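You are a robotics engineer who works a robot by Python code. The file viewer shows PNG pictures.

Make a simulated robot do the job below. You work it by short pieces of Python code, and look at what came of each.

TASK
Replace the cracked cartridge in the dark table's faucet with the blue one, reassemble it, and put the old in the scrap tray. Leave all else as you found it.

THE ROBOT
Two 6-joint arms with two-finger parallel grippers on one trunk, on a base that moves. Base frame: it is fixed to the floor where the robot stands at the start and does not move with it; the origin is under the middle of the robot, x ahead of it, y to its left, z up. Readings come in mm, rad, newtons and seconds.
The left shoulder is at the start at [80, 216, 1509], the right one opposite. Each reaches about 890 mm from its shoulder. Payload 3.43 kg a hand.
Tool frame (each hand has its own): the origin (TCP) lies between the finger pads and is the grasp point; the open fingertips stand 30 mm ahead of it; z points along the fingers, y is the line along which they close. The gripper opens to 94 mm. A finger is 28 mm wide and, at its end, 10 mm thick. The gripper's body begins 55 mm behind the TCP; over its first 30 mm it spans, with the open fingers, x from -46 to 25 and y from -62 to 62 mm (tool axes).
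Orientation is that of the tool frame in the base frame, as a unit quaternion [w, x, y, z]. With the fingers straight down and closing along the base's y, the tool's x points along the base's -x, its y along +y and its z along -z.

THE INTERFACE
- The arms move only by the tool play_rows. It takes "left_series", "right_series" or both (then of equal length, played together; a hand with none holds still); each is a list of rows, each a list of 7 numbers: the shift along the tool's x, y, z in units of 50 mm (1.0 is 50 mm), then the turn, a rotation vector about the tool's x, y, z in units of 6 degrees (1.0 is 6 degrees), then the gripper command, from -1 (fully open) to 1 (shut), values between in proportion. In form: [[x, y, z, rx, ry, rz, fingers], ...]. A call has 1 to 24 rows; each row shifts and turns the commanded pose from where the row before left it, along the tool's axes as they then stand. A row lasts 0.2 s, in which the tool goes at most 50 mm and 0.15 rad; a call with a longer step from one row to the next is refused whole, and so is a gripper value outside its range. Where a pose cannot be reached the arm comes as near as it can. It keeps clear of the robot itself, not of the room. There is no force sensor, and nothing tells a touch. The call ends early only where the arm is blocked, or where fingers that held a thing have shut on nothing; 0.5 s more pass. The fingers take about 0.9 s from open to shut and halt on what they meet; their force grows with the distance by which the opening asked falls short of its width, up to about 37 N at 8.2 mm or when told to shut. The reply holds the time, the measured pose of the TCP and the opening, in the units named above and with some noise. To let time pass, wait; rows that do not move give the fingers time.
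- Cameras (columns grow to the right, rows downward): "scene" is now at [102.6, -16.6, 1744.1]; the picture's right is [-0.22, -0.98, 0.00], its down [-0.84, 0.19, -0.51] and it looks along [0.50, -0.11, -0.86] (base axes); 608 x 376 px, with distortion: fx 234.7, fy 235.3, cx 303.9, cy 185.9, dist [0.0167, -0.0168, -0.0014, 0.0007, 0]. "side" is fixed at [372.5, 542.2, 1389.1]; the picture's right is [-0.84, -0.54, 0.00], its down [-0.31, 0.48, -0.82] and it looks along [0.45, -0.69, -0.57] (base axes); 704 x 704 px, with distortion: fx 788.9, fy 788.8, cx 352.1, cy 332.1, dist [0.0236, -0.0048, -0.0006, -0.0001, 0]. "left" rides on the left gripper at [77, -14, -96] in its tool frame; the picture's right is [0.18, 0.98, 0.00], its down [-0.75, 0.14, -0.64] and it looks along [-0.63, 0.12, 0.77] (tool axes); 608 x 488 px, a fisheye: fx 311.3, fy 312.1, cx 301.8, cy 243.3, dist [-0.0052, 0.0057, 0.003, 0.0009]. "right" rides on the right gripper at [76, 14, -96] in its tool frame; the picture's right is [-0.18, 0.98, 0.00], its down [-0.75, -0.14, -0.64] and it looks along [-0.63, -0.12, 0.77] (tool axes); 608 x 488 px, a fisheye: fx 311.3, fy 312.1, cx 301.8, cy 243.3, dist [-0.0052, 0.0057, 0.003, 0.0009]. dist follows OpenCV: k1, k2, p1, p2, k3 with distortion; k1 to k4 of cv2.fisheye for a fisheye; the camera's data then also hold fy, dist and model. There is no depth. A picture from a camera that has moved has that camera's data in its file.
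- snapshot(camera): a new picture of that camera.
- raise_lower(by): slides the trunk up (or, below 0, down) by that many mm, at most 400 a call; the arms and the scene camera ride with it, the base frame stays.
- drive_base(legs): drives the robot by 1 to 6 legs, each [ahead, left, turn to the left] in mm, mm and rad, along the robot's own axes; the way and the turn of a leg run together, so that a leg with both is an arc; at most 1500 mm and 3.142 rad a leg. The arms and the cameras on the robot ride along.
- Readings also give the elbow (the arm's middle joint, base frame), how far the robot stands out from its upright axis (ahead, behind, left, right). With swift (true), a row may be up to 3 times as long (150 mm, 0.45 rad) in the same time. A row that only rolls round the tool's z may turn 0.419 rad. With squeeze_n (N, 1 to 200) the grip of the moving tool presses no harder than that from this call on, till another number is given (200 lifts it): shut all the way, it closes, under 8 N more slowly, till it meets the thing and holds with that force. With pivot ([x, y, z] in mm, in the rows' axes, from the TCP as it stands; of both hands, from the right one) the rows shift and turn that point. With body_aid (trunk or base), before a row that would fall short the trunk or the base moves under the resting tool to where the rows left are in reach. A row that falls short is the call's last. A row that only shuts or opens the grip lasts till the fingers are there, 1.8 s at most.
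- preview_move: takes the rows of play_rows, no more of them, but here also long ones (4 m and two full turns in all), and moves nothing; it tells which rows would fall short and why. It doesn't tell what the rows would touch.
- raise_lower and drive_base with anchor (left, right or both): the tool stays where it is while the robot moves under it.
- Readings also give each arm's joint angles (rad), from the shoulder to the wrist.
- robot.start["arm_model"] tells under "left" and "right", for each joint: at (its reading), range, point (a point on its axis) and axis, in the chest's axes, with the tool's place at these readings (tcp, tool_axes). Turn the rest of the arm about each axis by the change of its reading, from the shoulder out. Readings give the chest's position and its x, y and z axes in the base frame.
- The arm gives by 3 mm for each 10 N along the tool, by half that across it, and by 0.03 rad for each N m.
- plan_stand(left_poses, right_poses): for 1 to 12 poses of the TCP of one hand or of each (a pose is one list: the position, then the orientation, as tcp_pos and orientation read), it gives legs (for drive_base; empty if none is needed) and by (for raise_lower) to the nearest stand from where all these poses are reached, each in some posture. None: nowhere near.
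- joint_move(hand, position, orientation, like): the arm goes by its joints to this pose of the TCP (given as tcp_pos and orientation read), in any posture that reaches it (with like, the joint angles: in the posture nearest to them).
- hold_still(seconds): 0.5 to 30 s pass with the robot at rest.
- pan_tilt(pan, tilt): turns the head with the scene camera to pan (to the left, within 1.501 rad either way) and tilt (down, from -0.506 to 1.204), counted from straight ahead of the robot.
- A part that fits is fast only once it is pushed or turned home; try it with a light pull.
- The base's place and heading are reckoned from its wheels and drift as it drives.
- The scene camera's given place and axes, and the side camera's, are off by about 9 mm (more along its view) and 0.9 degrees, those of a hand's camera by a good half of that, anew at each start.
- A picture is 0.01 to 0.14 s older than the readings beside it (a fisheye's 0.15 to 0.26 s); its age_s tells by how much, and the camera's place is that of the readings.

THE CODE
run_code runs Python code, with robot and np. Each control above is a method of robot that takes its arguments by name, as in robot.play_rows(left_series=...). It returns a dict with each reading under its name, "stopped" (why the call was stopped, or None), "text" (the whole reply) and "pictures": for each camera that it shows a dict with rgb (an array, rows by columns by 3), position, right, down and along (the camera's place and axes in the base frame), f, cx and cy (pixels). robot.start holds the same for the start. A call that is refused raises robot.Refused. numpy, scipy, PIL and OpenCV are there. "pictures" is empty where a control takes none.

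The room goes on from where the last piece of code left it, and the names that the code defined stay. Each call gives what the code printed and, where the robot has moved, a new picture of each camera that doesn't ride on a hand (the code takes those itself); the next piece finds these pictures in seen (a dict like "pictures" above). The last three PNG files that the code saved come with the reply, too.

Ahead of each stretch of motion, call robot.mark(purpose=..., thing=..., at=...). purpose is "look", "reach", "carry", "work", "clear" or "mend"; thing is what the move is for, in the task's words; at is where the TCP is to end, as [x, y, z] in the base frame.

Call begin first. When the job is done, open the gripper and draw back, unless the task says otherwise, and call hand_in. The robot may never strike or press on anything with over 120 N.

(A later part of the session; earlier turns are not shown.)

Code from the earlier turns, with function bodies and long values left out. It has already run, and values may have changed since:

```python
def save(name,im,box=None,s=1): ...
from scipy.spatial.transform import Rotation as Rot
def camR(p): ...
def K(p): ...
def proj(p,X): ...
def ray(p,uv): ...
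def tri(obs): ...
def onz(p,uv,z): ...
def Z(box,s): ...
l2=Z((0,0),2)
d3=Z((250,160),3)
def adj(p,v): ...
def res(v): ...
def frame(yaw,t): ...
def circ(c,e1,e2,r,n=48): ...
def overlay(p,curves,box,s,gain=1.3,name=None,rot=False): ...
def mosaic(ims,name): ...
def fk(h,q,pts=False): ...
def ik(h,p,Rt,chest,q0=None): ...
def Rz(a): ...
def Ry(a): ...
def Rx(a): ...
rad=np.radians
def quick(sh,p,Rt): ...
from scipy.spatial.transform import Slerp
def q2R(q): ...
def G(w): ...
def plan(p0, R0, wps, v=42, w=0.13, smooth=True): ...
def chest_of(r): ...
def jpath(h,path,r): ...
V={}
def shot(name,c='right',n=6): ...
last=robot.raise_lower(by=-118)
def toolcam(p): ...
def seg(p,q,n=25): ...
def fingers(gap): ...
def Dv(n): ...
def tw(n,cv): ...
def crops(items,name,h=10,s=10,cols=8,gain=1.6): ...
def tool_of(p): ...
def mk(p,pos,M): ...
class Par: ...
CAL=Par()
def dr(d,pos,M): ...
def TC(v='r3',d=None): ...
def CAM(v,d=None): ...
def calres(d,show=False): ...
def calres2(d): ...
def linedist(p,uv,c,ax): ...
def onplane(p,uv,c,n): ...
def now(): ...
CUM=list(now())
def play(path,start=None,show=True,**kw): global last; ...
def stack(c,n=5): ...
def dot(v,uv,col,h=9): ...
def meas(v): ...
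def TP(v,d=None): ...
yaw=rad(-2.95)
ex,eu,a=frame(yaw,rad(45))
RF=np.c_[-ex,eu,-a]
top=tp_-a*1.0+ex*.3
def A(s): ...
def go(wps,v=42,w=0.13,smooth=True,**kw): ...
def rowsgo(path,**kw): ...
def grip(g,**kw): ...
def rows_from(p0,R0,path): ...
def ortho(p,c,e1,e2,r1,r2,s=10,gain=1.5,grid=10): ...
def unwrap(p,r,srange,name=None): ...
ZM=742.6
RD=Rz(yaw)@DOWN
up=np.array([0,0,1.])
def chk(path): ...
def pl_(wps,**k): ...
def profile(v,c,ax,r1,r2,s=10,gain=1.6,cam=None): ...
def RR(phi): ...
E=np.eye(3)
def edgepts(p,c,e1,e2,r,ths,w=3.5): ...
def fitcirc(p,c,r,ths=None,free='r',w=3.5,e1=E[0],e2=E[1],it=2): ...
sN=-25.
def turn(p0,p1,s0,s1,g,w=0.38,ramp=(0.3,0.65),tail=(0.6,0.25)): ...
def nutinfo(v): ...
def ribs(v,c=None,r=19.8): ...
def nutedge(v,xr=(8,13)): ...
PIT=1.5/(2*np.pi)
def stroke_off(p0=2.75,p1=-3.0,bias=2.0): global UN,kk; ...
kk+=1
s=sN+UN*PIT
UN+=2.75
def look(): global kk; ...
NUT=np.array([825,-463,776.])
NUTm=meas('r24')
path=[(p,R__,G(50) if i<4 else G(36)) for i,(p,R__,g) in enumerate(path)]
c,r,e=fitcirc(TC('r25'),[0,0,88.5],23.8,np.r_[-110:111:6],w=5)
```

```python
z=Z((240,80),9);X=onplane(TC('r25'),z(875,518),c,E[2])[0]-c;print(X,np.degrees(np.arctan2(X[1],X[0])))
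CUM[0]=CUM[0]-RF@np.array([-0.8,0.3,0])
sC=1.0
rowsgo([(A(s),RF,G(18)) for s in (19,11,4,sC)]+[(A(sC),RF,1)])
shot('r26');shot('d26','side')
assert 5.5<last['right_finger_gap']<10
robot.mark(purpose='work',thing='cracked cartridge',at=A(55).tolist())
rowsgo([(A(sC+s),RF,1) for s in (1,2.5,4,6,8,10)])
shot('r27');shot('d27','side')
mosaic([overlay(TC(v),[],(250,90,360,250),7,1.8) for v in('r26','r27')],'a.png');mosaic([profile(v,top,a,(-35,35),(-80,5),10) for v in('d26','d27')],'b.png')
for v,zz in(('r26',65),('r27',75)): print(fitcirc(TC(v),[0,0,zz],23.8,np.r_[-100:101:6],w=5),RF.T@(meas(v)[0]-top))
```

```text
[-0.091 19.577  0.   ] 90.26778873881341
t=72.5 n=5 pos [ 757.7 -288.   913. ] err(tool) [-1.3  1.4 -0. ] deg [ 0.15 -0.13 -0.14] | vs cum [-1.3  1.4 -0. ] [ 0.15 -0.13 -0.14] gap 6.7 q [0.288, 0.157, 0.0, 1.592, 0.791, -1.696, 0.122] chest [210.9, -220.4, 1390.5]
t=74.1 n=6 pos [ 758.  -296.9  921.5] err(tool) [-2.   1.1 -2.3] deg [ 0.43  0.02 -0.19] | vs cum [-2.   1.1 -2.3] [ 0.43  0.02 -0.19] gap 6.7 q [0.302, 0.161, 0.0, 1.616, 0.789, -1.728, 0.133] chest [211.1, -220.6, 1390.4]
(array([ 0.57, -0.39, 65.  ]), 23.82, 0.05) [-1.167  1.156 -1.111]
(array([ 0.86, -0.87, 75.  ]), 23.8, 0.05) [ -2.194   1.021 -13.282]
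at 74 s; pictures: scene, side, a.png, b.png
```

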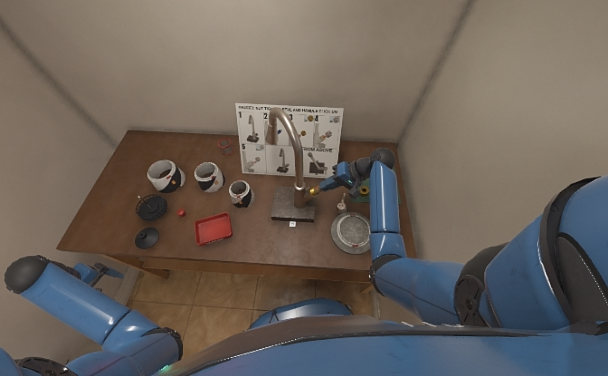

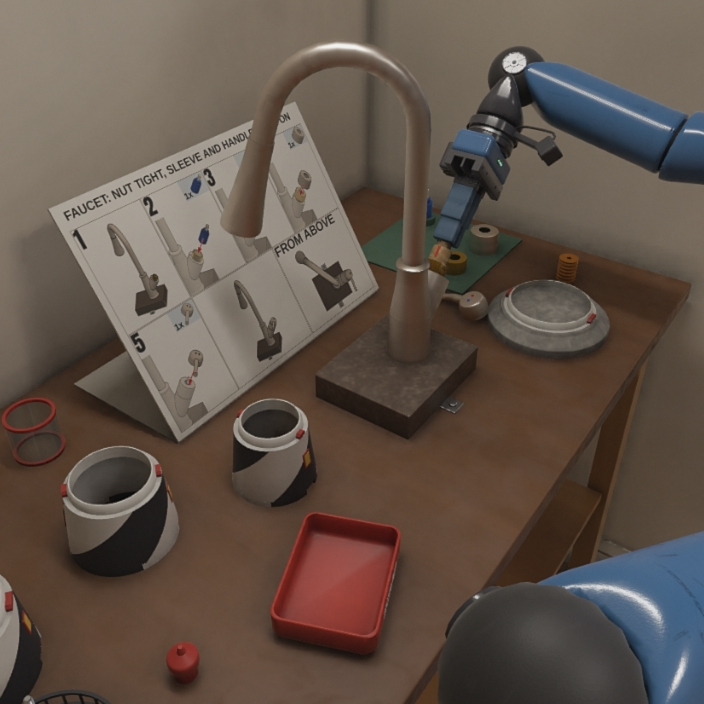

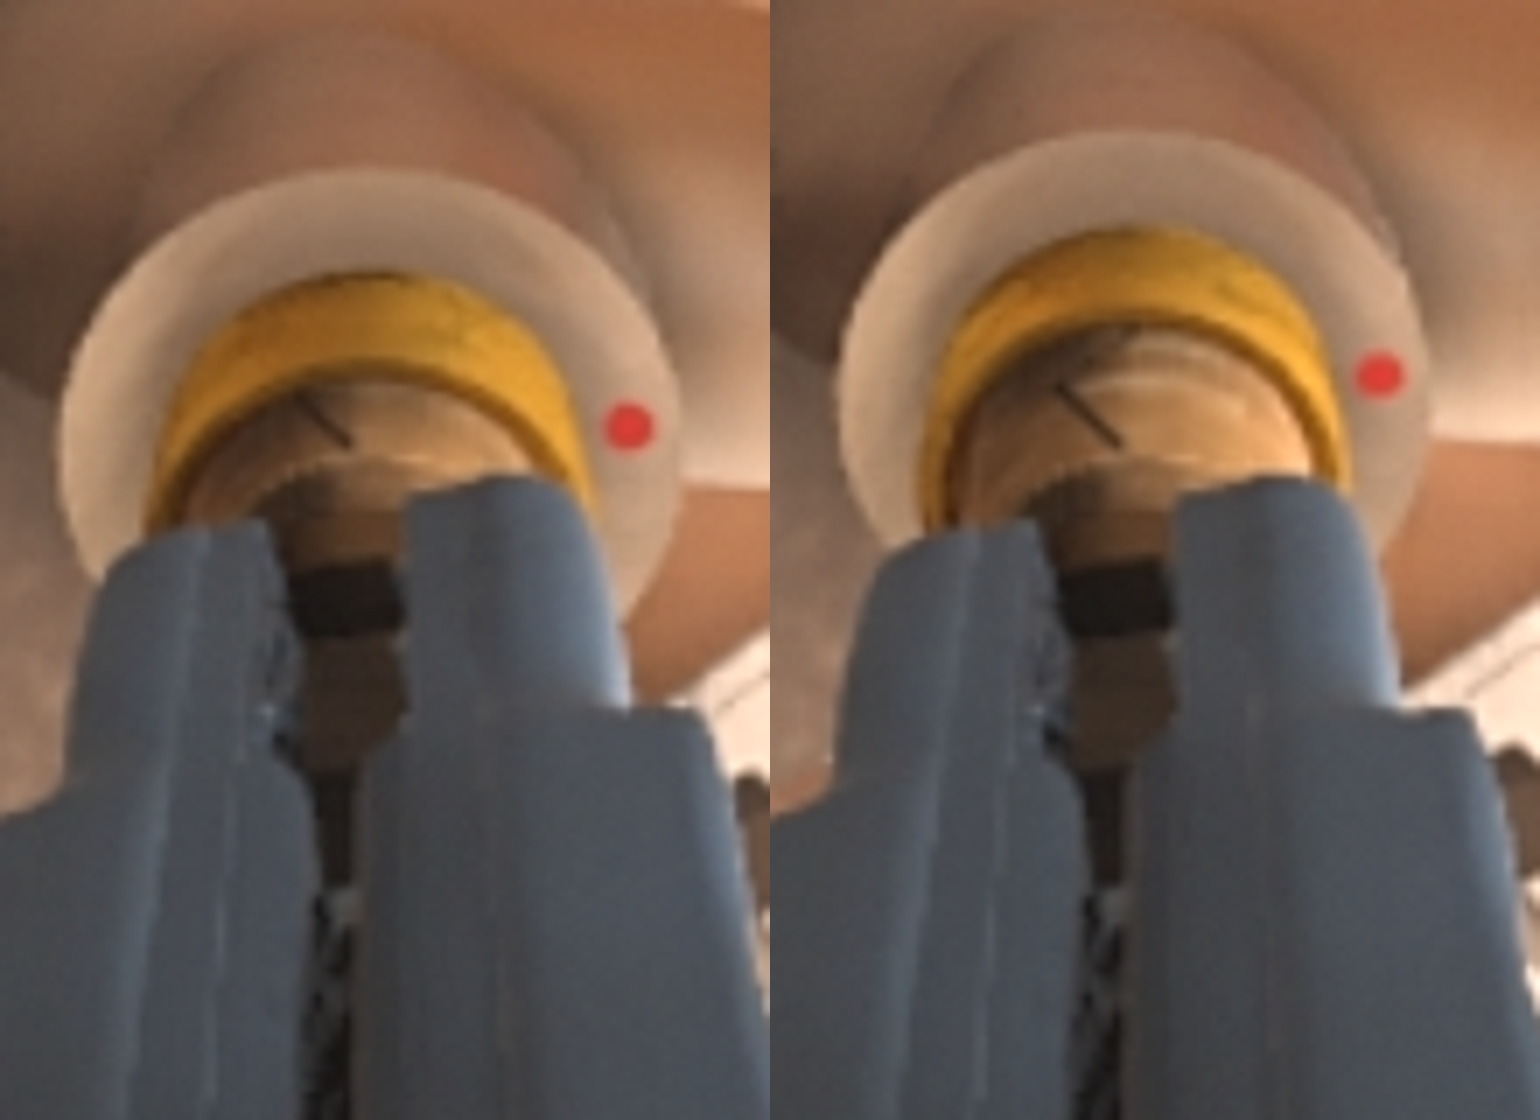

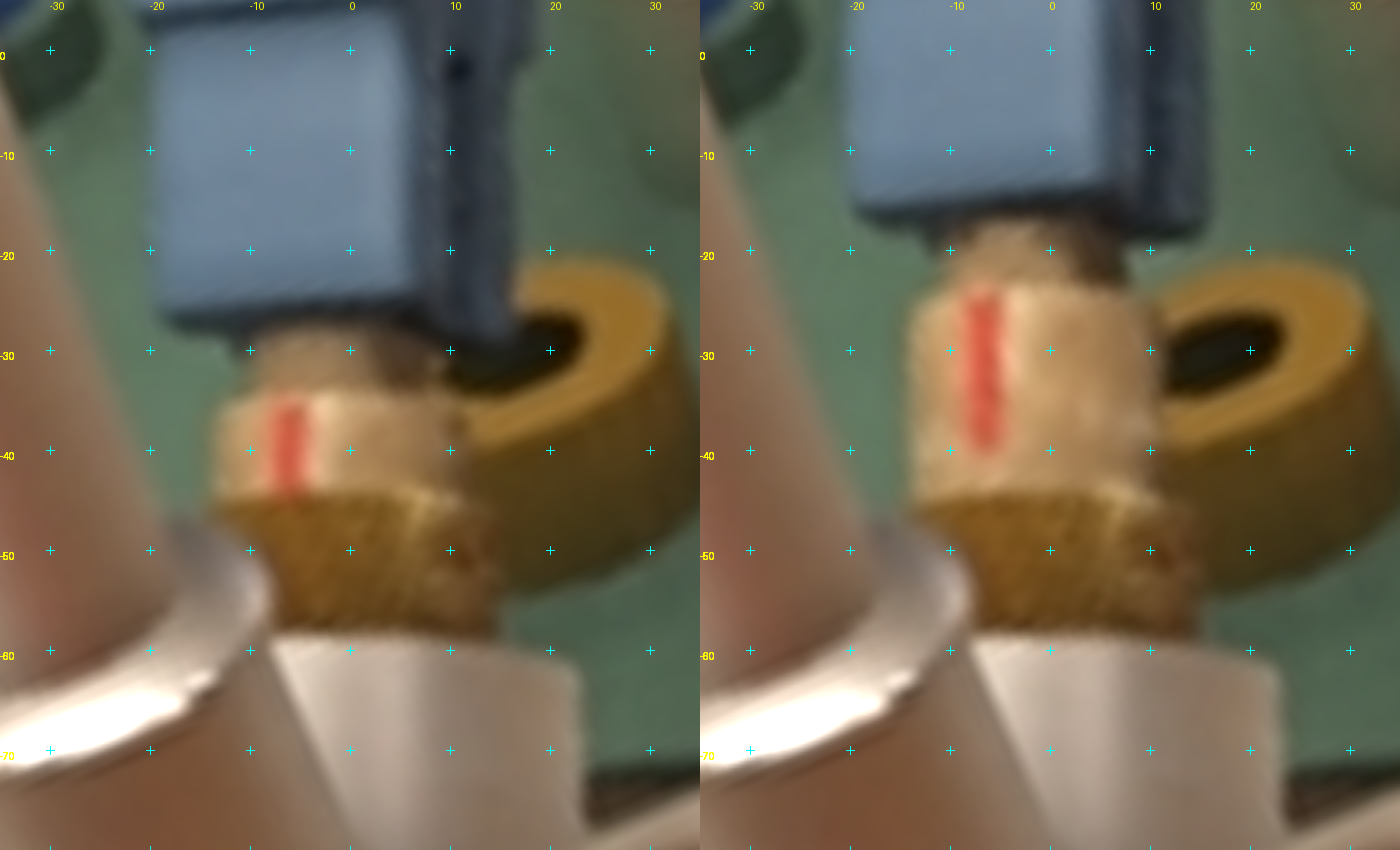

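```python
CUM[0]=CUM[0]-RF@np.array([1.0,-0.5,0])
rowsgo([(A(s),RF,1) for s in (15,22,30,38,44,46)])
shot('r28');shot('d28','side')
print(fitcirc(TC('r28'),[0,0,111],23.8,np.r_[-100:101:6],w=5),RF.T@(meas('r28')[0]-top))
mosaic([overlay(TC('r28'),[],(250,80,360,220),7,1.8),profile('d28',top,a,(-35,35),(-70,30),10)],'a.png')
Dc=CAM('d28');zt=CAL.d['zt']
T1=[tri([(Dc,u),(CAM('r1'),v)]) for u,v in [(d3(183,1062),l2(672,228)),(d3(443,1104),l2(603,168)),(d3(376,1428),l2(680,73)),(d3(68,1368),l2(724,137))]]
print(T1)
TRAY=np.mean([t[0] for t in T1],0);print(TRAY)
e_,u_,aT=frame(yaw,rad(55));RT=np.c_[-e_,u_,-aT]
bot=np.r_[TRAY[0]-6,TRAY[1]+18,zt+3+13]; TT=bot+aT*80;print(TT)
path=pl_([(np.array([640,-315,900.]),RF,1,30),(np.array([610,-160,875.]),RF,1),(TT+[-8,-25,45],RT,1),(TT+up*8,RT,1,18)])
print(jpath('right',path,last).round(2))
```

```text
t=75.7 n=6 pos [ 756.3 -321.3  946.3] err(tool) [-1.5  1.4 -2.1] deg [ 0.18 -0.07 -0.22] | vs cum [-1.5  1.4 -2.1] [ 0.18 -0.07 -0.22] gap 6.7 q [0.365, 0.171, 0.0, 1.676, 0.812, -1.817, 0.141] chest [210.9, -220.4, 1390.5]
(array([  0.29,  -0.82, 111.  ]), 23.94, 0.06) [ -1.272   1.199 -47.8  ]
[(array([715.357,  97.805, 766.589]), [0.1, 0.1]), (array([628.659,  61.371, 757.766]), [5.0, 5.0]), (array([588.547, 183.596, 767.711]), [2.3, 2.3]), (array([677.775, 214.694, 765.574]), [1.3, 1.3])]
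[652.585 139.367 764.41 ]
[643.212  91.921 801.306]
[[   0.37    0.14    1.7     0.81   -1.82    0.14    0.    423.16 -422.93 1036.58]
 [   0.37    0.06    1.76    0.81   -1.81    0.12    0.    397.24 -419.8  1031.27]
 [   0.38   -0.01    1.82    0.81   -1.8     0.1     0.    370.1  -416.22 1027.8 ]
 [   0.39   -0.09    1.86    0.8    -1.79    0.07    0.    342.99 -412.27 1026.41]
 [   0.37   -0.16    1.9     0.8    -1.75    0.06    0.    318.77 -408.88 1026.91]
 [   0.26   -0.19    1.91    0.79   -1.66    0.12    0.    305.21 -410.69 1027.88]
 [   0.12   -0.21    1.91    0.77   -1.55    0.21    0.    299.45 -415.91 1028.48]
 [  -0.02   -0.21    1.89    0.75   -1.44    0.29    0.    300.09 -421.4  1028.52]
 [  -0.15   -0.19    1.85    0.73   -1.33    0.38    0.    308.35 -423.69 1027.81]
 [  -0.26   -0.14    1.78    0.72   -1.23    0.44    0.    325.31 -418.49 1026.67]
 [  -0.35   -0.08    1.69    0.73   -1.14    0.48    0.    344.52 -407.47 1026.45]
 [  -0.42   -0.01    1.58    0.74   -1.05    0.5     0.    363.97 -391.71 1027.83]
 [  -0.49    0.06    1.46    0.76   -0.95    0.51    0.    383.29 -371.62 1031.38]
 [  -0.55    0.15    1.33    0.79   -0.86    0.5     0.    402.45 -347.44 1037.85]
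 [  -0.59    0.23    1.19    0.84   -0.78    0.45    0.    418.02 -325.58 1045.77]
 [  -0.6     0.27    1.08    0.89   -0.73    0.39    0.    428.04 -312.39 1051.82]
 [  -0.61    0.32    0.96    0.95   -0.68    0.31    0.    438.21 -299.18 1058.87]
 [  -0.61    0.35    0.9     0.98   -0.66    0.27    0.    443.05 -292.86 1062.58]]
at 76 s; pictures: scene, side, a.png
```

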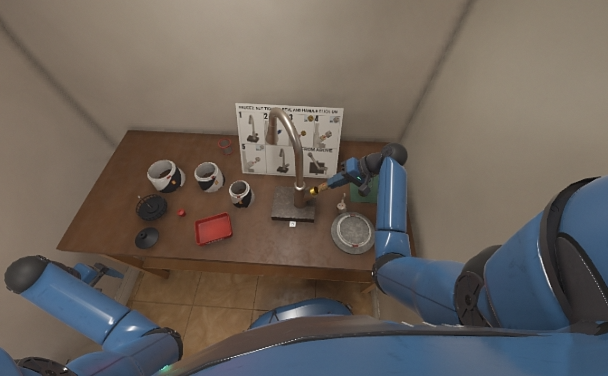

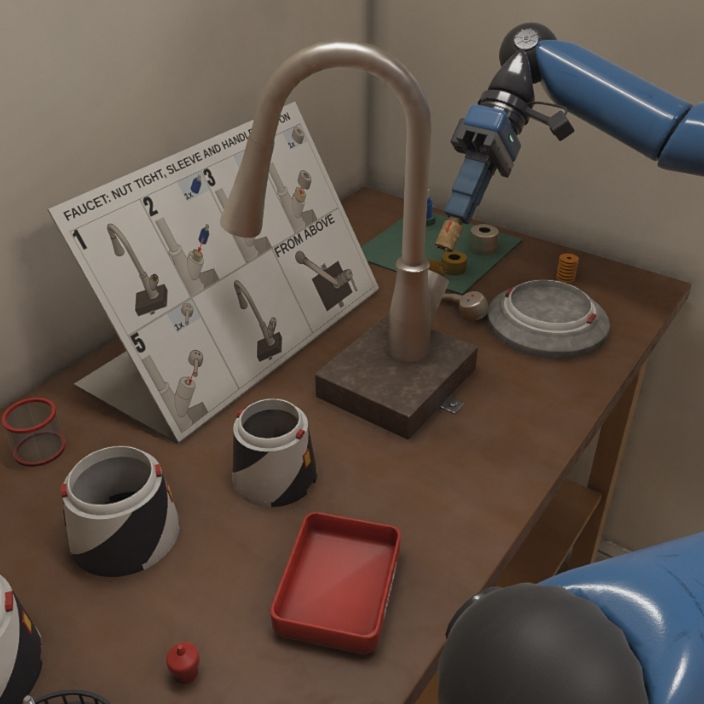

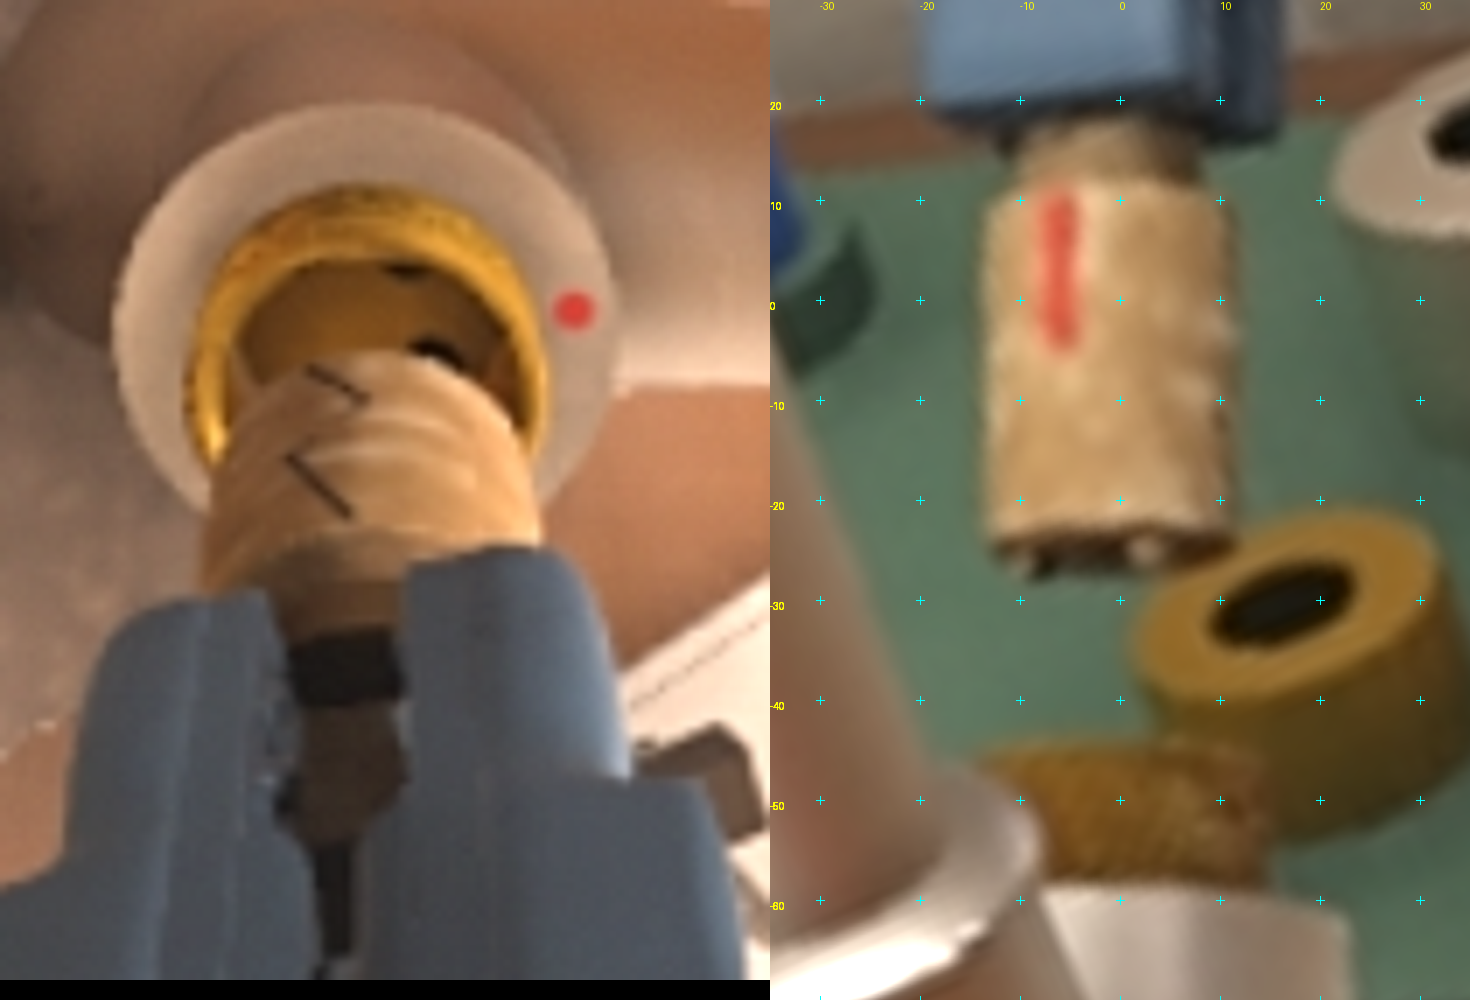

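```python
bot=np.r_[TRAY[0]-5,TRAY[1]+20,zt+3+11]; TT=bot+aT*73;print(TT)
path=pl_([(np.array([665,-312,915.]),RF,1,30),(np.array([630,-170,880.]),RF,1),(TT+[-6,-25,45],RT,1),(TT+up*5,RT,1,16)])
def prev(path):
    r=robot.preview_move(right_series=rows_from(CUM[0],CUM[1],path)[:24])['text'];print(r);return 'every row' in r
assert chk(path) and prev(path)
robot.mark(purpose='carry',thing='cracked cartridge',at=TT.tolist())
rowsgo(path)
shot('r29');shot('d29','side')
save('a.png',V['r29']['rgb'],None,2)
overlay(CAM('d29'),[],(250,440,470,670),4.5,1.5,'b.png')
```

```text
[644.507  99.648 795.291]
n 17 wrist -1.82 roll 0.11 0.49 elbow q 0.8 err 0.0 elbow z 1026.0
every row is in reach
t=79.5 n=17 pos [646.4  96.  802.1] err(tool) [-2.1 -0.6 -4. ] deg [ 0.05 -0.02 -0.01] | vs cum [-2.1 -0.6 -4. ] [ 0.05 -0.02 -0.01] gap 6.7 q [-0.618, 0.382, 0.0, 0.82, 1.03, -0.632, 0.215] chest [210.8, -220.2, 1390.5]
at 79 s; pictures: scene, side, a.png, b.png
```

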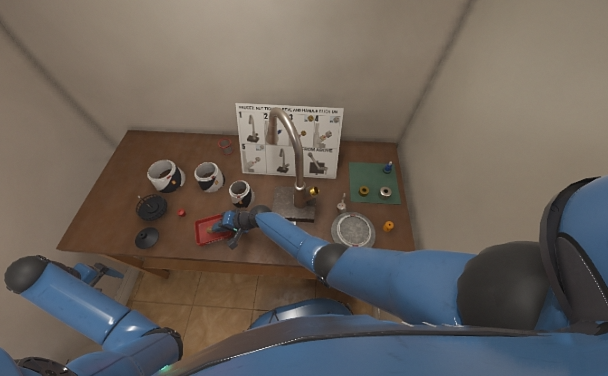

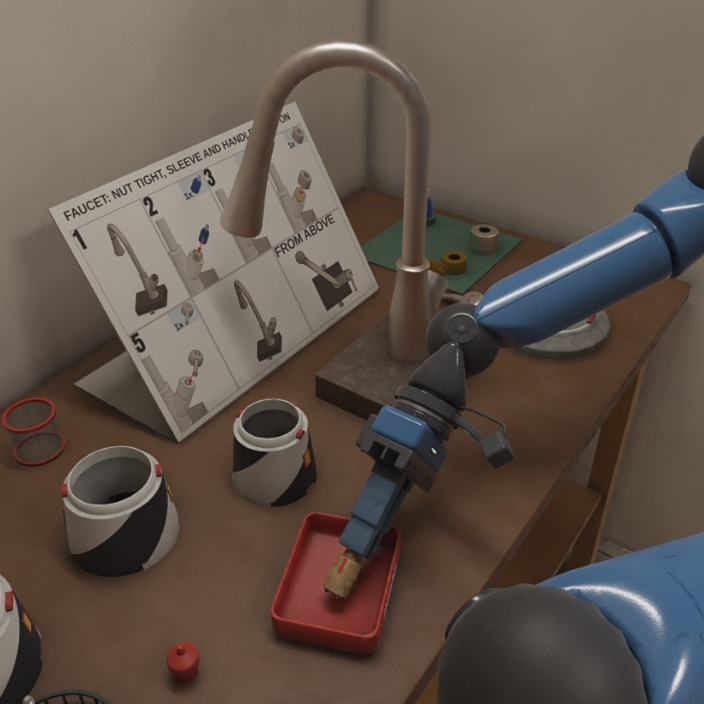

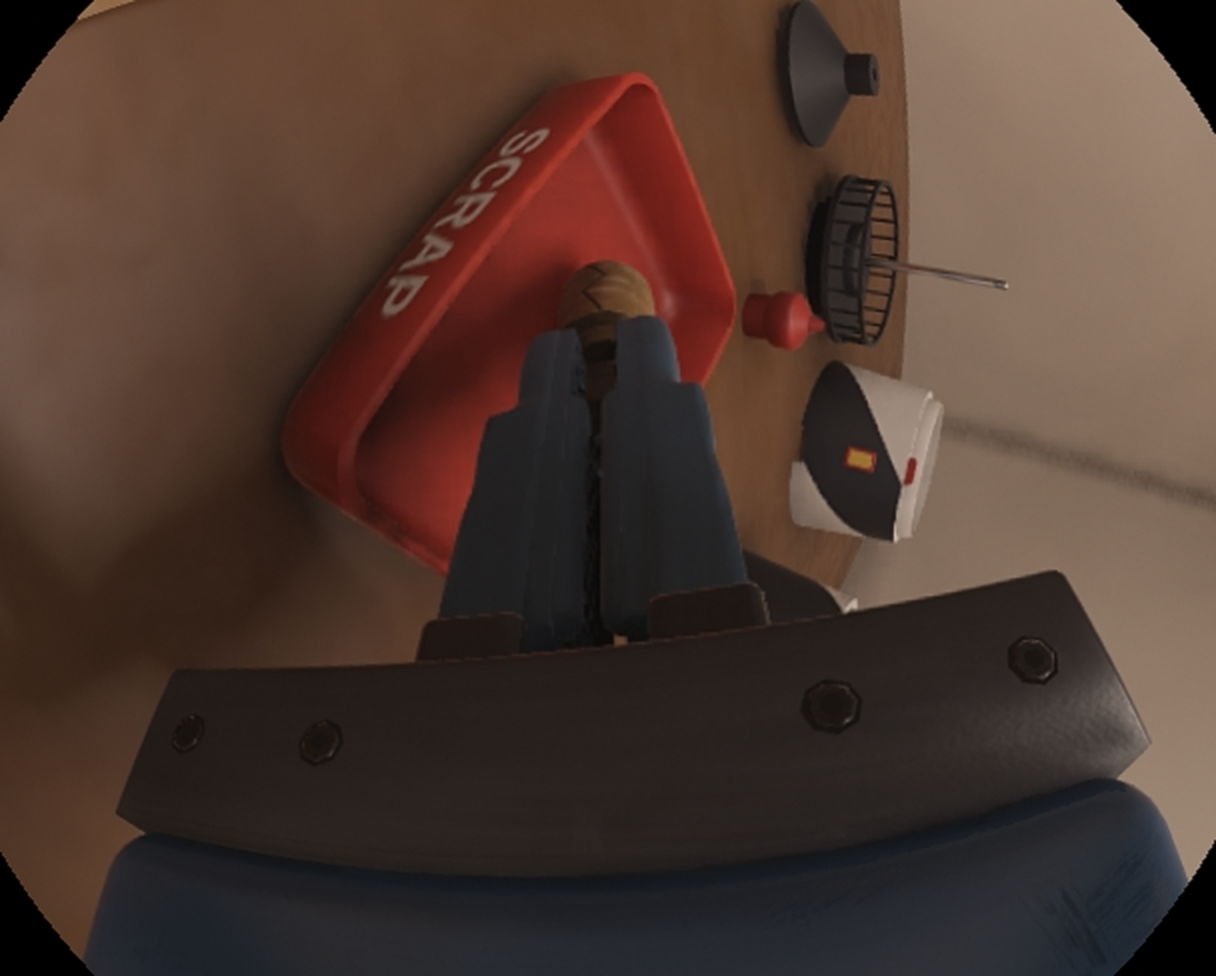

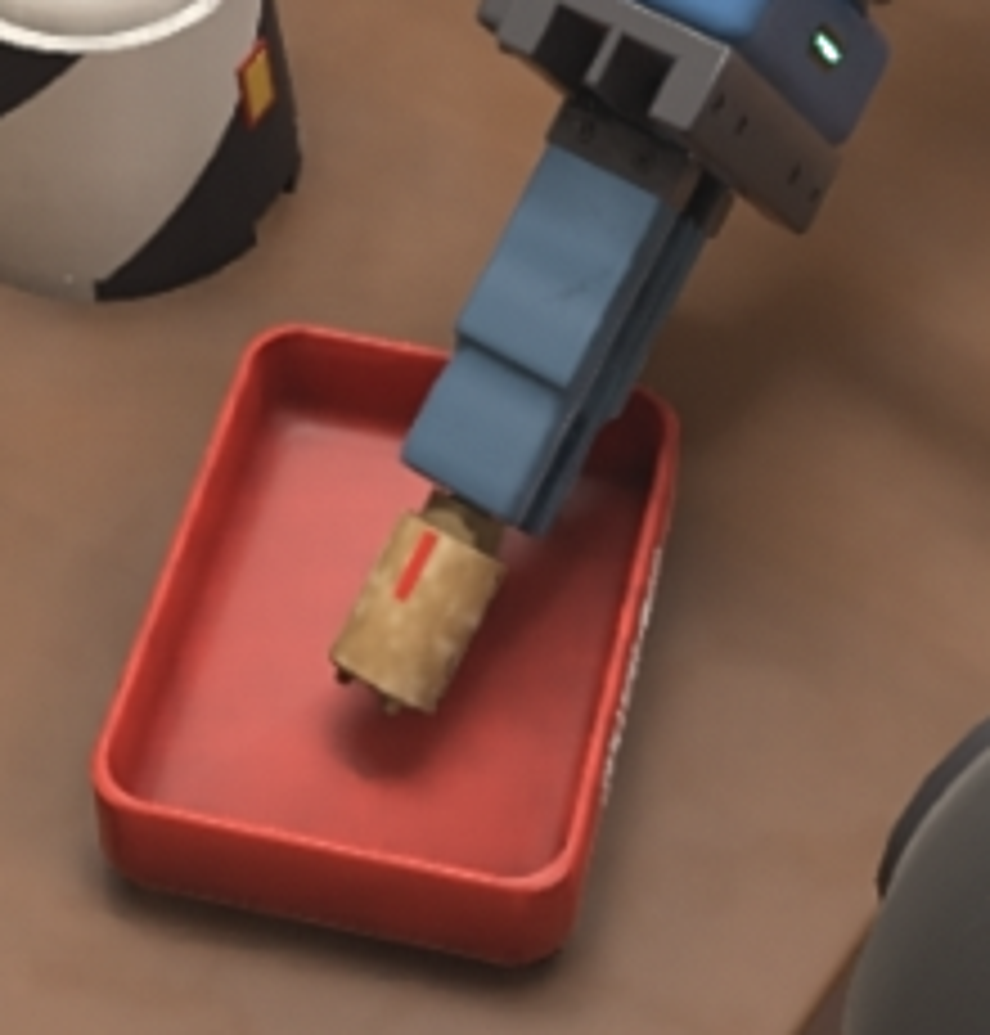

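```python
rowsgo([(TT+up*1,RT,1),(TT-up*2,RT,1),(TT-up*2,RT,G(20))])
robot.mark(purpose='clear',thing='cracked cartridge',at=(TT+aT*35).tolist())
rowsgo([(TT-up*2+aT*s+up*h,RT,G(20)) for s,h in((6,0),(16,1),(28,4),(36,10))])
shot('s30','scene');shot('d30','side');shot('r30')
BL=np.array([944.5,-584,ZM])
cv=[circ(BL+up*z,E[0],E[1],r,24) for z,r in[(0,17),(38,12.5),(60,4)]]
def around(v,X,h,s,cv,g=1.7):
    u=proj(CAM(v),X)[0].round().astype(int);return overlay(CAM(v),cv,(u[0]-h,u[1]-h,u[0]+h,u[1]+h),s,g)
mosaic([around('r2',BL+up*30,30,13,cv),around('l0',BL+up*30,20,19,cv)],'a.png')
mosaic([around('d30',BL+up*30,26,15,cv),around('s30',BL+up*30,14,25,cv)],'b.png')
```

```text
t=80.6 n=3 pos [643.7  97.4 794.5] err(tool) [ 0.7 -0.3 -2.5] deg [ 0.02  0.05 -0.03] | vs cum [ 0.7 -0.3 -2.5] [ 0.02  0.05 -0.03] gap 19.4 q [-0.62, 0.4, 0.0, 0.764, 1.077, -0.611, 0.159] chest [210.9, -220.2, 1390.4]
t=82.0 n=4 pos [644.9  68.2 826.6] err(tool) [-2.   1.1 -3.1] deg [-0.15 -0.01 -0.07] | vs cum [-2.   1.1 -3.1] [-0.15 -0.01 -0.07] gap 19.4 q [-0.574, 0.262, 0.0, 1.084, 0.904, -0.747, 0.361] chest [210.9, -220.2, 1390.5]
at 82 s; pictures: scene, side, a.png, b.png
```

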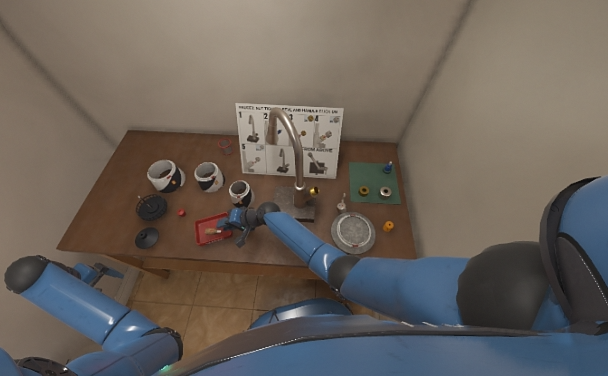

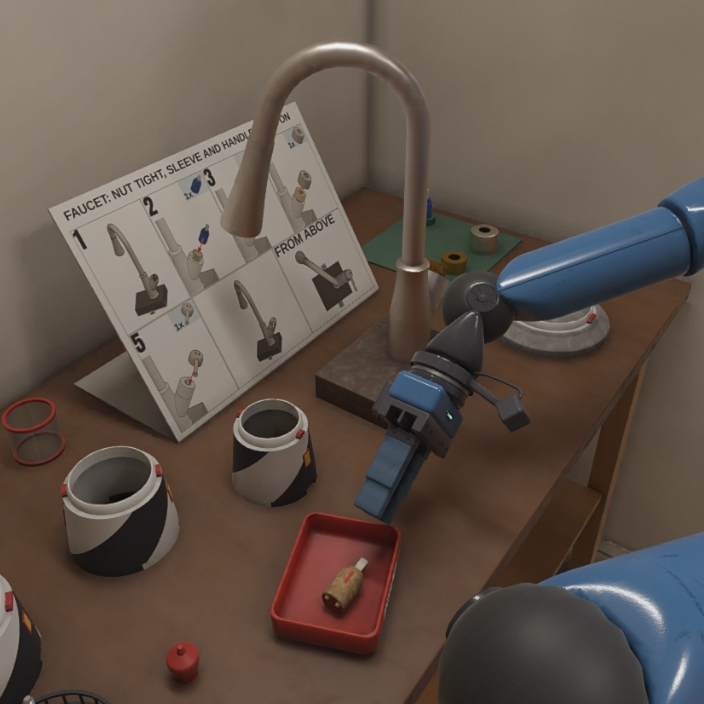

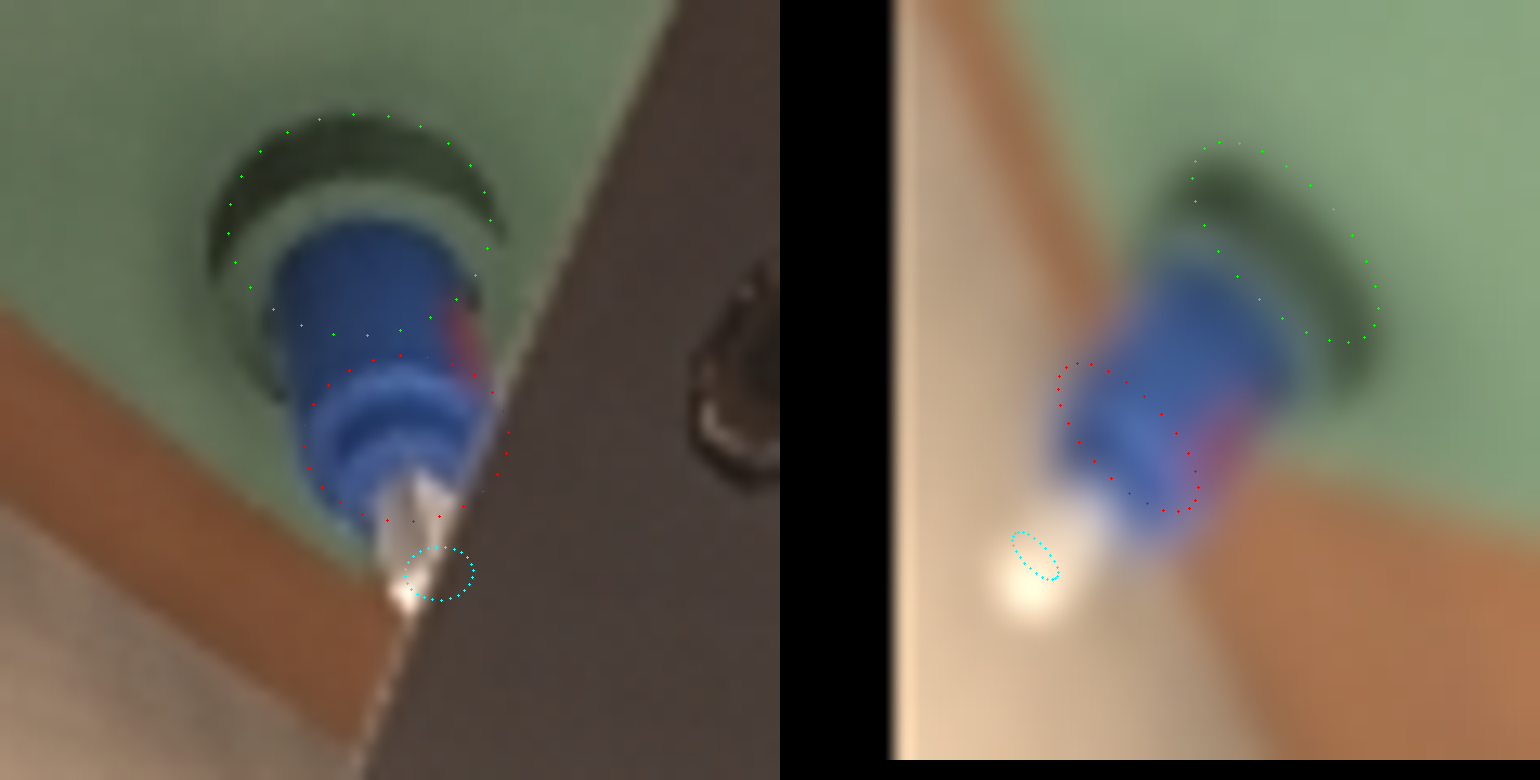

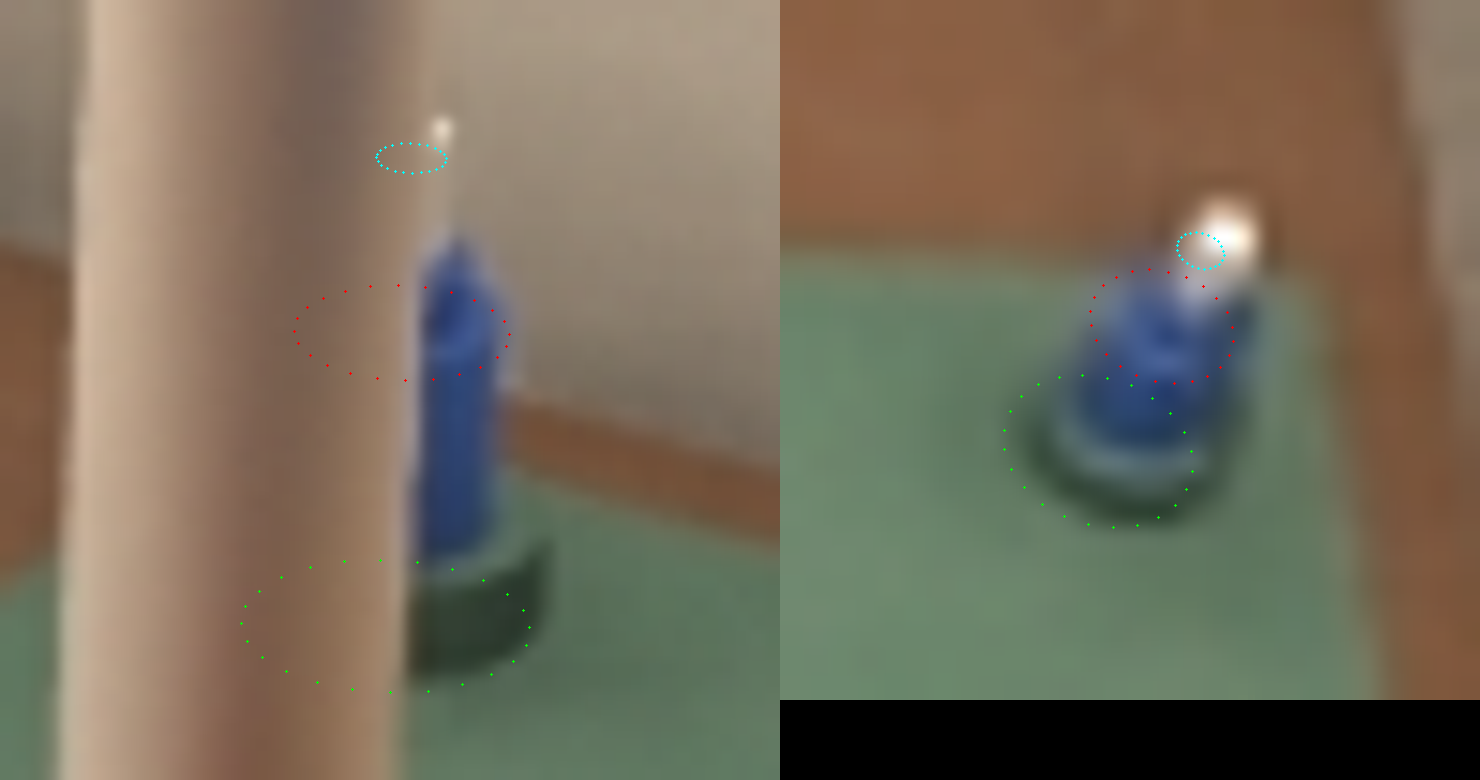

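```python
BL=np.array([945,-586,ZM]);BG=np.r_[BL[:2],820.]
Rm=Slerp([0,1],Rot.from_matrix([RF,RD]))(.45).as_matrix()
path=pl_([(np.array([630,-170,885.]),RF,G(22)),(np.array([660,-330,905.]),RF,G(22)),(np.array([790,-470,935.]),Rm,G(22)),(BG+up*178,RD,G(22))],v=46)
print(jpath('right',path,last).round(2)[:,:7])
print('wrist y',min((p-205*R__[:,2])[1] for p,R__,g in path))
assert chk(path) and prev(path)
robot.mark(purpose='reach',thing='blue cartridge',at=BG.tolist())
rowsgo(path)
shot('r31')
last=robot.raise_lower(by=-145);print(last['text']);CUM[0]=CUM[0]-up*145
shot('r32');shot('d32','side')
cv=[circ(BL+up*z,E[0],E[1],r,24) for z,r in[(0,19),(40,12.5),(62.5,4)]]
mosaic([around('r31',BL+up*30,40,10,cv),around('r32',BL+up*30,60,6.5,cv)],'a.png')
print(meas('r32')[0],CUM[0])
```

```text
[[-0.55  0.22  1.17  0.87 -0.79  0.4   0.  ]
 [-0.49  0.12  1.35  0.8  -0.91  0.44  0.  ]
 [-0.41  0.03  1.5   0.77 -1.03  0.46  0.  ]
 [-0.32 -0.04  1.64  0.75 -1.15  0.44  0.  ]
 [-0.22 -0.1   1.75  0.74 -1.27  0.41  0.  ]
 [-0.1  -0.15  1.84  0.74 -1.39  0.36  0.  ]
 [ 0.05 -0.16  1.88  0.76 -1.51  0.27  0.  ]
 [ 0.2  -0.15  1.88  0.78 -1.62  0.17  0.  ]
 [ 0.34 -0.13  1.87  0.8  -1.74  0.09  0.  ]
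 [ 0.44 -0.06  1.84  0.78 -1.83  0.03  0.  ]
 [ 0.48  0.04  1.79  0.7  -1.89  0.01  0.  ]
 [ 0.51  0.14  1.72  0.62 -1.93 -0.02  0.  ]
 [ 0.53  0.24  1.63  0.53 -1.95 -0.06  0.  ]
 [ 0.54  0.35  1.53  0.44 -1.96 -0.1   0.  ]
 [ 0.54  0.46  1.41  0.34 -1.94 -0.14  0.  ]
 [ 0.53  0.58  1.28  0.24 -1.91 -0.17  0.  ]
 [ 0.52  0.71  1.11  0.14 -1.85 -0.2   0.  ]
 [ 0.52  0.85  0.89  0.04 -1.75 -0.22  0.  ]
 [ 0.51  0.92  0.77  0.   -1.69 -0.23  0.  ]]
wrist y -586.0
n 19 wrist -1.96 roll -0.23 0.46 elbow q 0.77 err 0.0 elbow z 1026.0
every row is in reach
t=86.9 n=19 pos [ 946.4 -584.  1001.7] err(tool) [-1.3  2.  -3.7] deg [ 0.23 -0.18 -0.28] | vs cum [-1.3  2.  -3.7] [ 0.23 -0.18 -0.28] gap 22.7 q [0.511, 0.927, 0.0, 0.777, -0.003, -1.698, -0.23] chest [210.8, -220.5, 1390.5]
clock: 89.3
left_tcp_pos: [411.3, 361.9, 760.3]
left_orientation: [-0.001, -0.536, 0.844, -0.001]
left_finger_gap: 93.9
left_joint angles: [0.881, 0.131, 0.0, 1.789, -0.002, -1.922, 0.017]
left_elbow: [273.9, 79.2, 890.8]
right_tcp_pos: [946.1, -585.9, 858.4]
right_orientation: [0.002, 0.024, 1.0, -0.003]
right_finger_gap: 22.7
right_joint angles: [0.511, 0.929, 0.0, 0.775, -0.003, -1.7, -0.23]
right_elbow: [635.4, -495.7, 1058.4]
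trunk travel left (down, up): [-577.0, 263.0]
robot x, y, heading: [211.3, -218.0, 0.231]
stands out: [683.0, 381.0, 574.0, 578.0]
chest position: [210.3, -220.1, 1245.5]
chest axes: [[0.9728, 0.2318, 0.0001], [-0.2318, 0.9728, 0.0], [-0.0001, 0.0, 1.0]]
head pan, tilt: [-0.223, 1.033]
[ 945.963 -584.596  858.65 ] [ 945. -586.  853.]
at 89 s; pictures: scene, side, a.png
```

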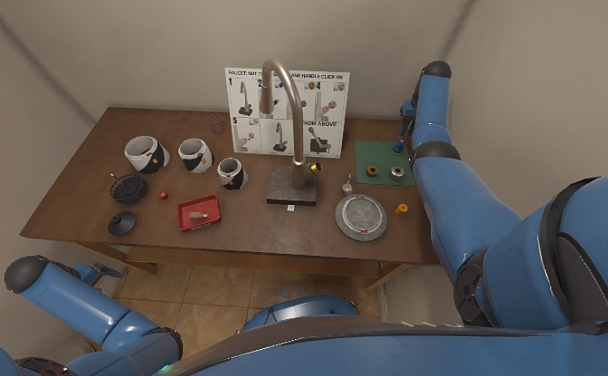

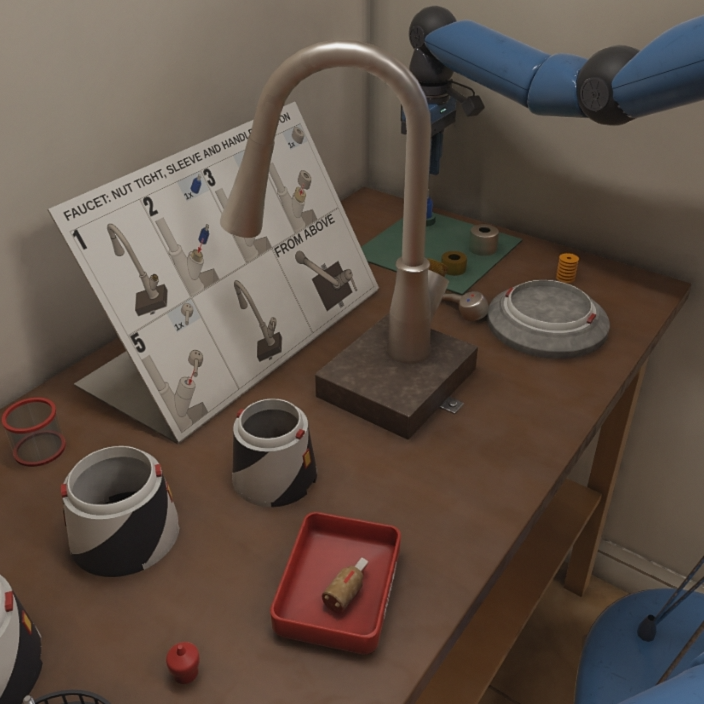

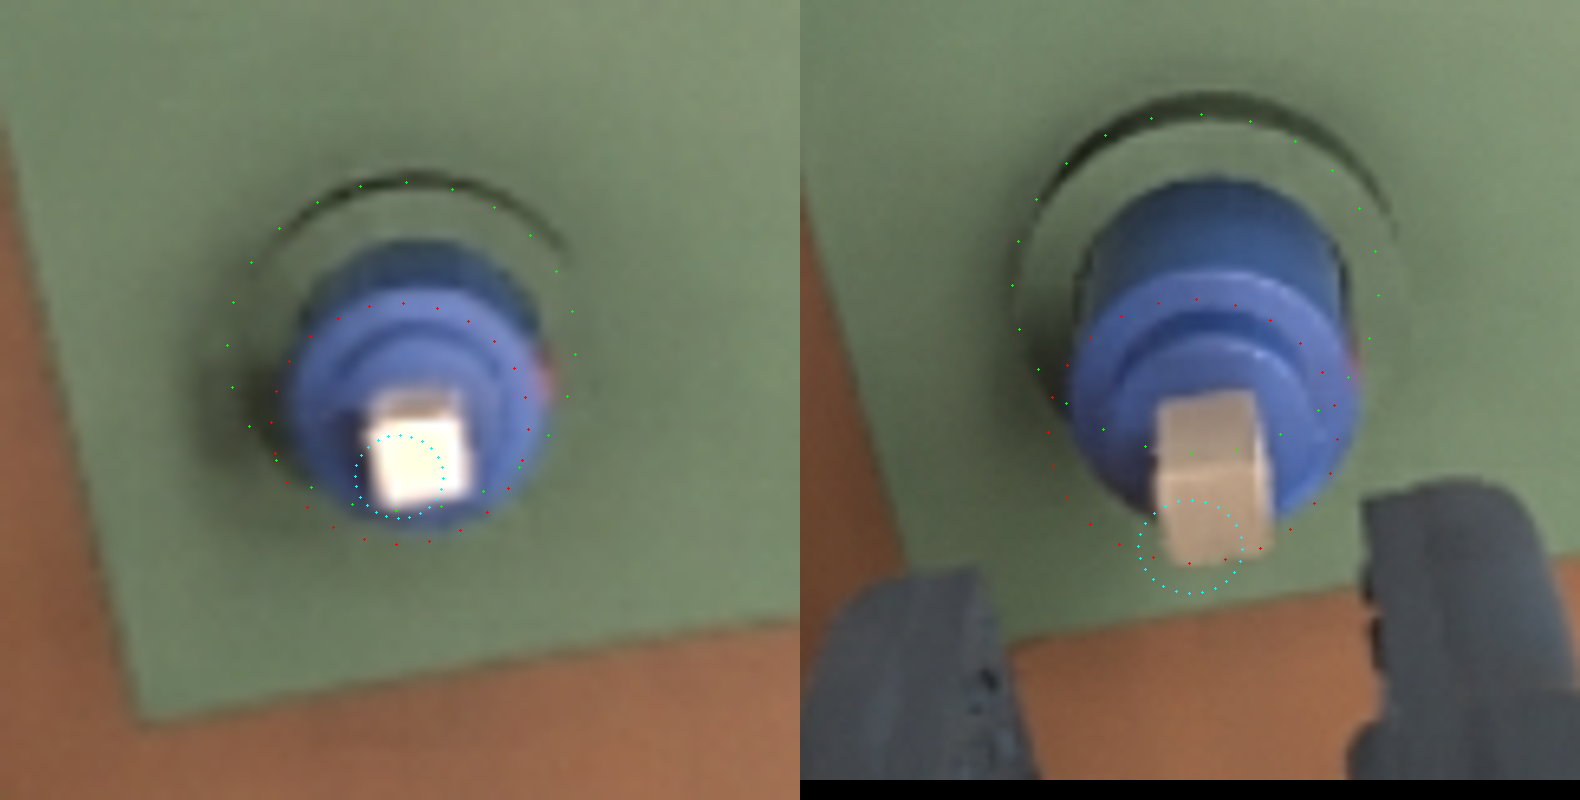

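```python
print('old shoulder',fitcirc(TC('r25'),[-1.2,0.3,63],12.5,np.r_[-50:60:5,100:150:5,205:250:5],w=2.5))
t,Rt=TP('r32');c0=Rt.T@(BL+up*40-t)+[2.3,1.4,0];print(c0)
c,r,e=fitcirc(TC('r32'),c0,12.5,np.r_[-140:135:5],w=3);print(c,r,e)
c3,r3,e=fitcirc(TC('r32'),c0+[0,0,40],19.5,np.r_[-70:71:5],w=2);print(c3,r3,e)
t1,Rt1=TP('r31');c1,r1,e=fitcirc(TC('r31'),Rt1.T@(BL+up*40-t1)+[1.6,1.4,0],12.5,np.r_[-150:150:5],w=2);print(c1,r1,e,t1+Rt1@c1,t+Rt@c)
mosaic([ortho(TC('r25'),np.array([0,0,63-22.5]),E[1],E[0],(-12,12),(-12,12),30,1.6,4),ortho(TC('r32'),np.array([0,0,c[2]-22.5]),E[1],E[0],(-12,12),(-12,12),30,1.6,4)],'a.png')
```

```text
old shoulder (array([-1.1 ,  0.49, 63.  ]), 12.69, 0.13)
[ 3.482  0.296 76.052]
[ 3.84  1.15 76.05] 12.35 0.06
[  3.92   1.36 116.05] 18.34 0.07
[  3.     1.95 219.49] 12.42 0.09 [ 943.812 -583.919  782.59 ] [ 942.449 -583.626  782.582]
at 89 s; pictures: a.png
```

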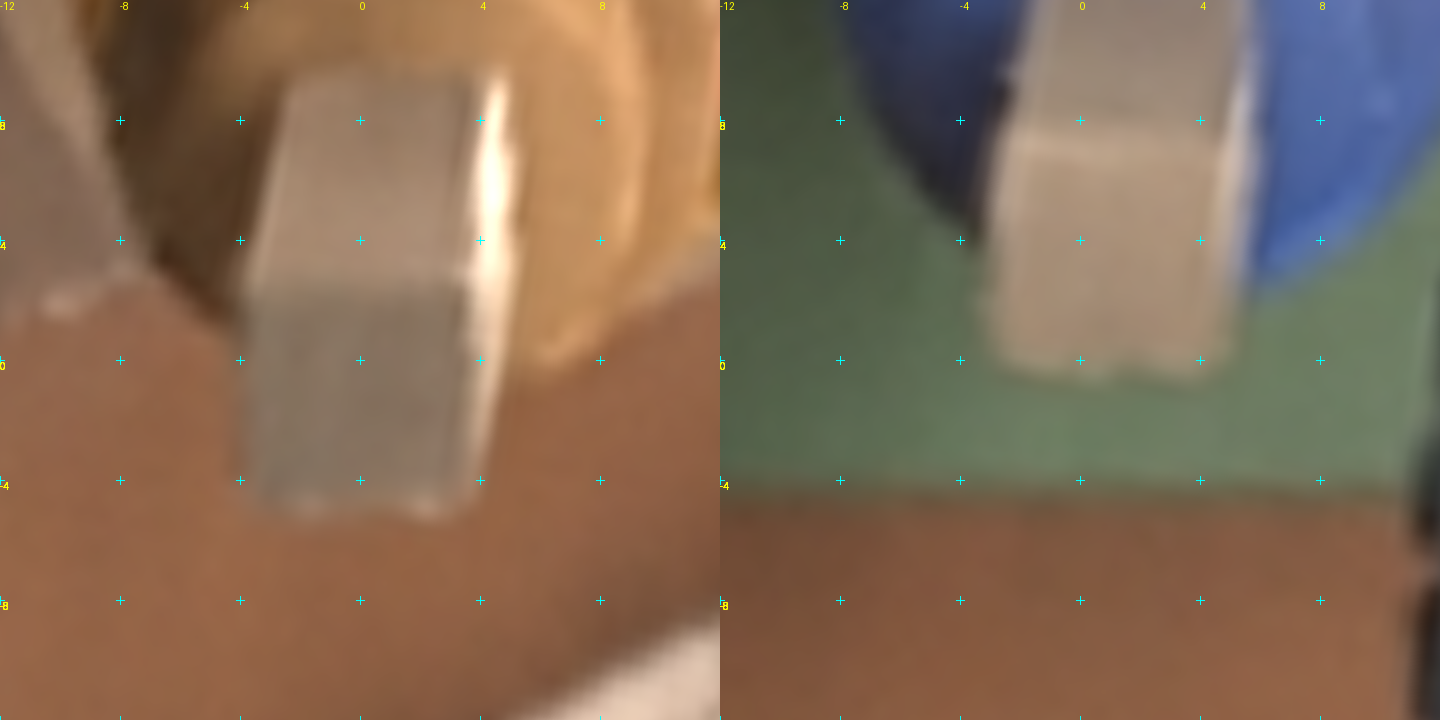

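```python
CUM[0]=t.copy()
BG=t+Rt@np.array([3.07,1.0,40.0])
rowsgo([(BG+up*h,RD,G(18)) for h in (31,18,7,1.5,0)]+[(BG,RD,1)])
shot('r33');print(meas('r33')[0],BG)
assert 5.5<last['right_finger_gap']<8
robot.mark(purpose='carry',thing='blue cartridge',at=A(1).tolist())
rowsgo([(BG+up*h,RD,1) for h in (4,12,22,28)])
shot('r34')
mosaic([overlay(TC(v),[],(265,110,345,220),6.5,2) for v in('r28','r33','r34')],'a.png')
```

```text
t=91.3 n=6 pos [ 943.4 -583.1  818. ] err(tool) [-0.3  0.6  0.6] deg [ 0.26 -0.28 -0.23] | vs cum [-0.3  0.6  0.6] [ 0.26 -0.28 -0.23] gap 7.1 q [0.51, 0.918, 0.0, 0.675, -0.005, -1.587, -0.229] chest [210.1, -219.9, 1245.5]
[ 943.254 -584.079  818.417] [ 943.084 -583.642  818.635]
t=92.5 n=4 pos [ 942.3 -582.9  845.3] err(tool) [0.9 0.7 1.3] deg [ 0.22 -0.12 -0.31] | vs cum [0.9 0.7 1.3] [ 0.22 -0.12 -0.31] gap 7.1 q [0.511, 0.911, 0.0, 0.771, -0.003, -1.677, -0.23] chest [210.7, -220.1, 1245.5]
at 92 s; pictures: scene, side, a.png
```

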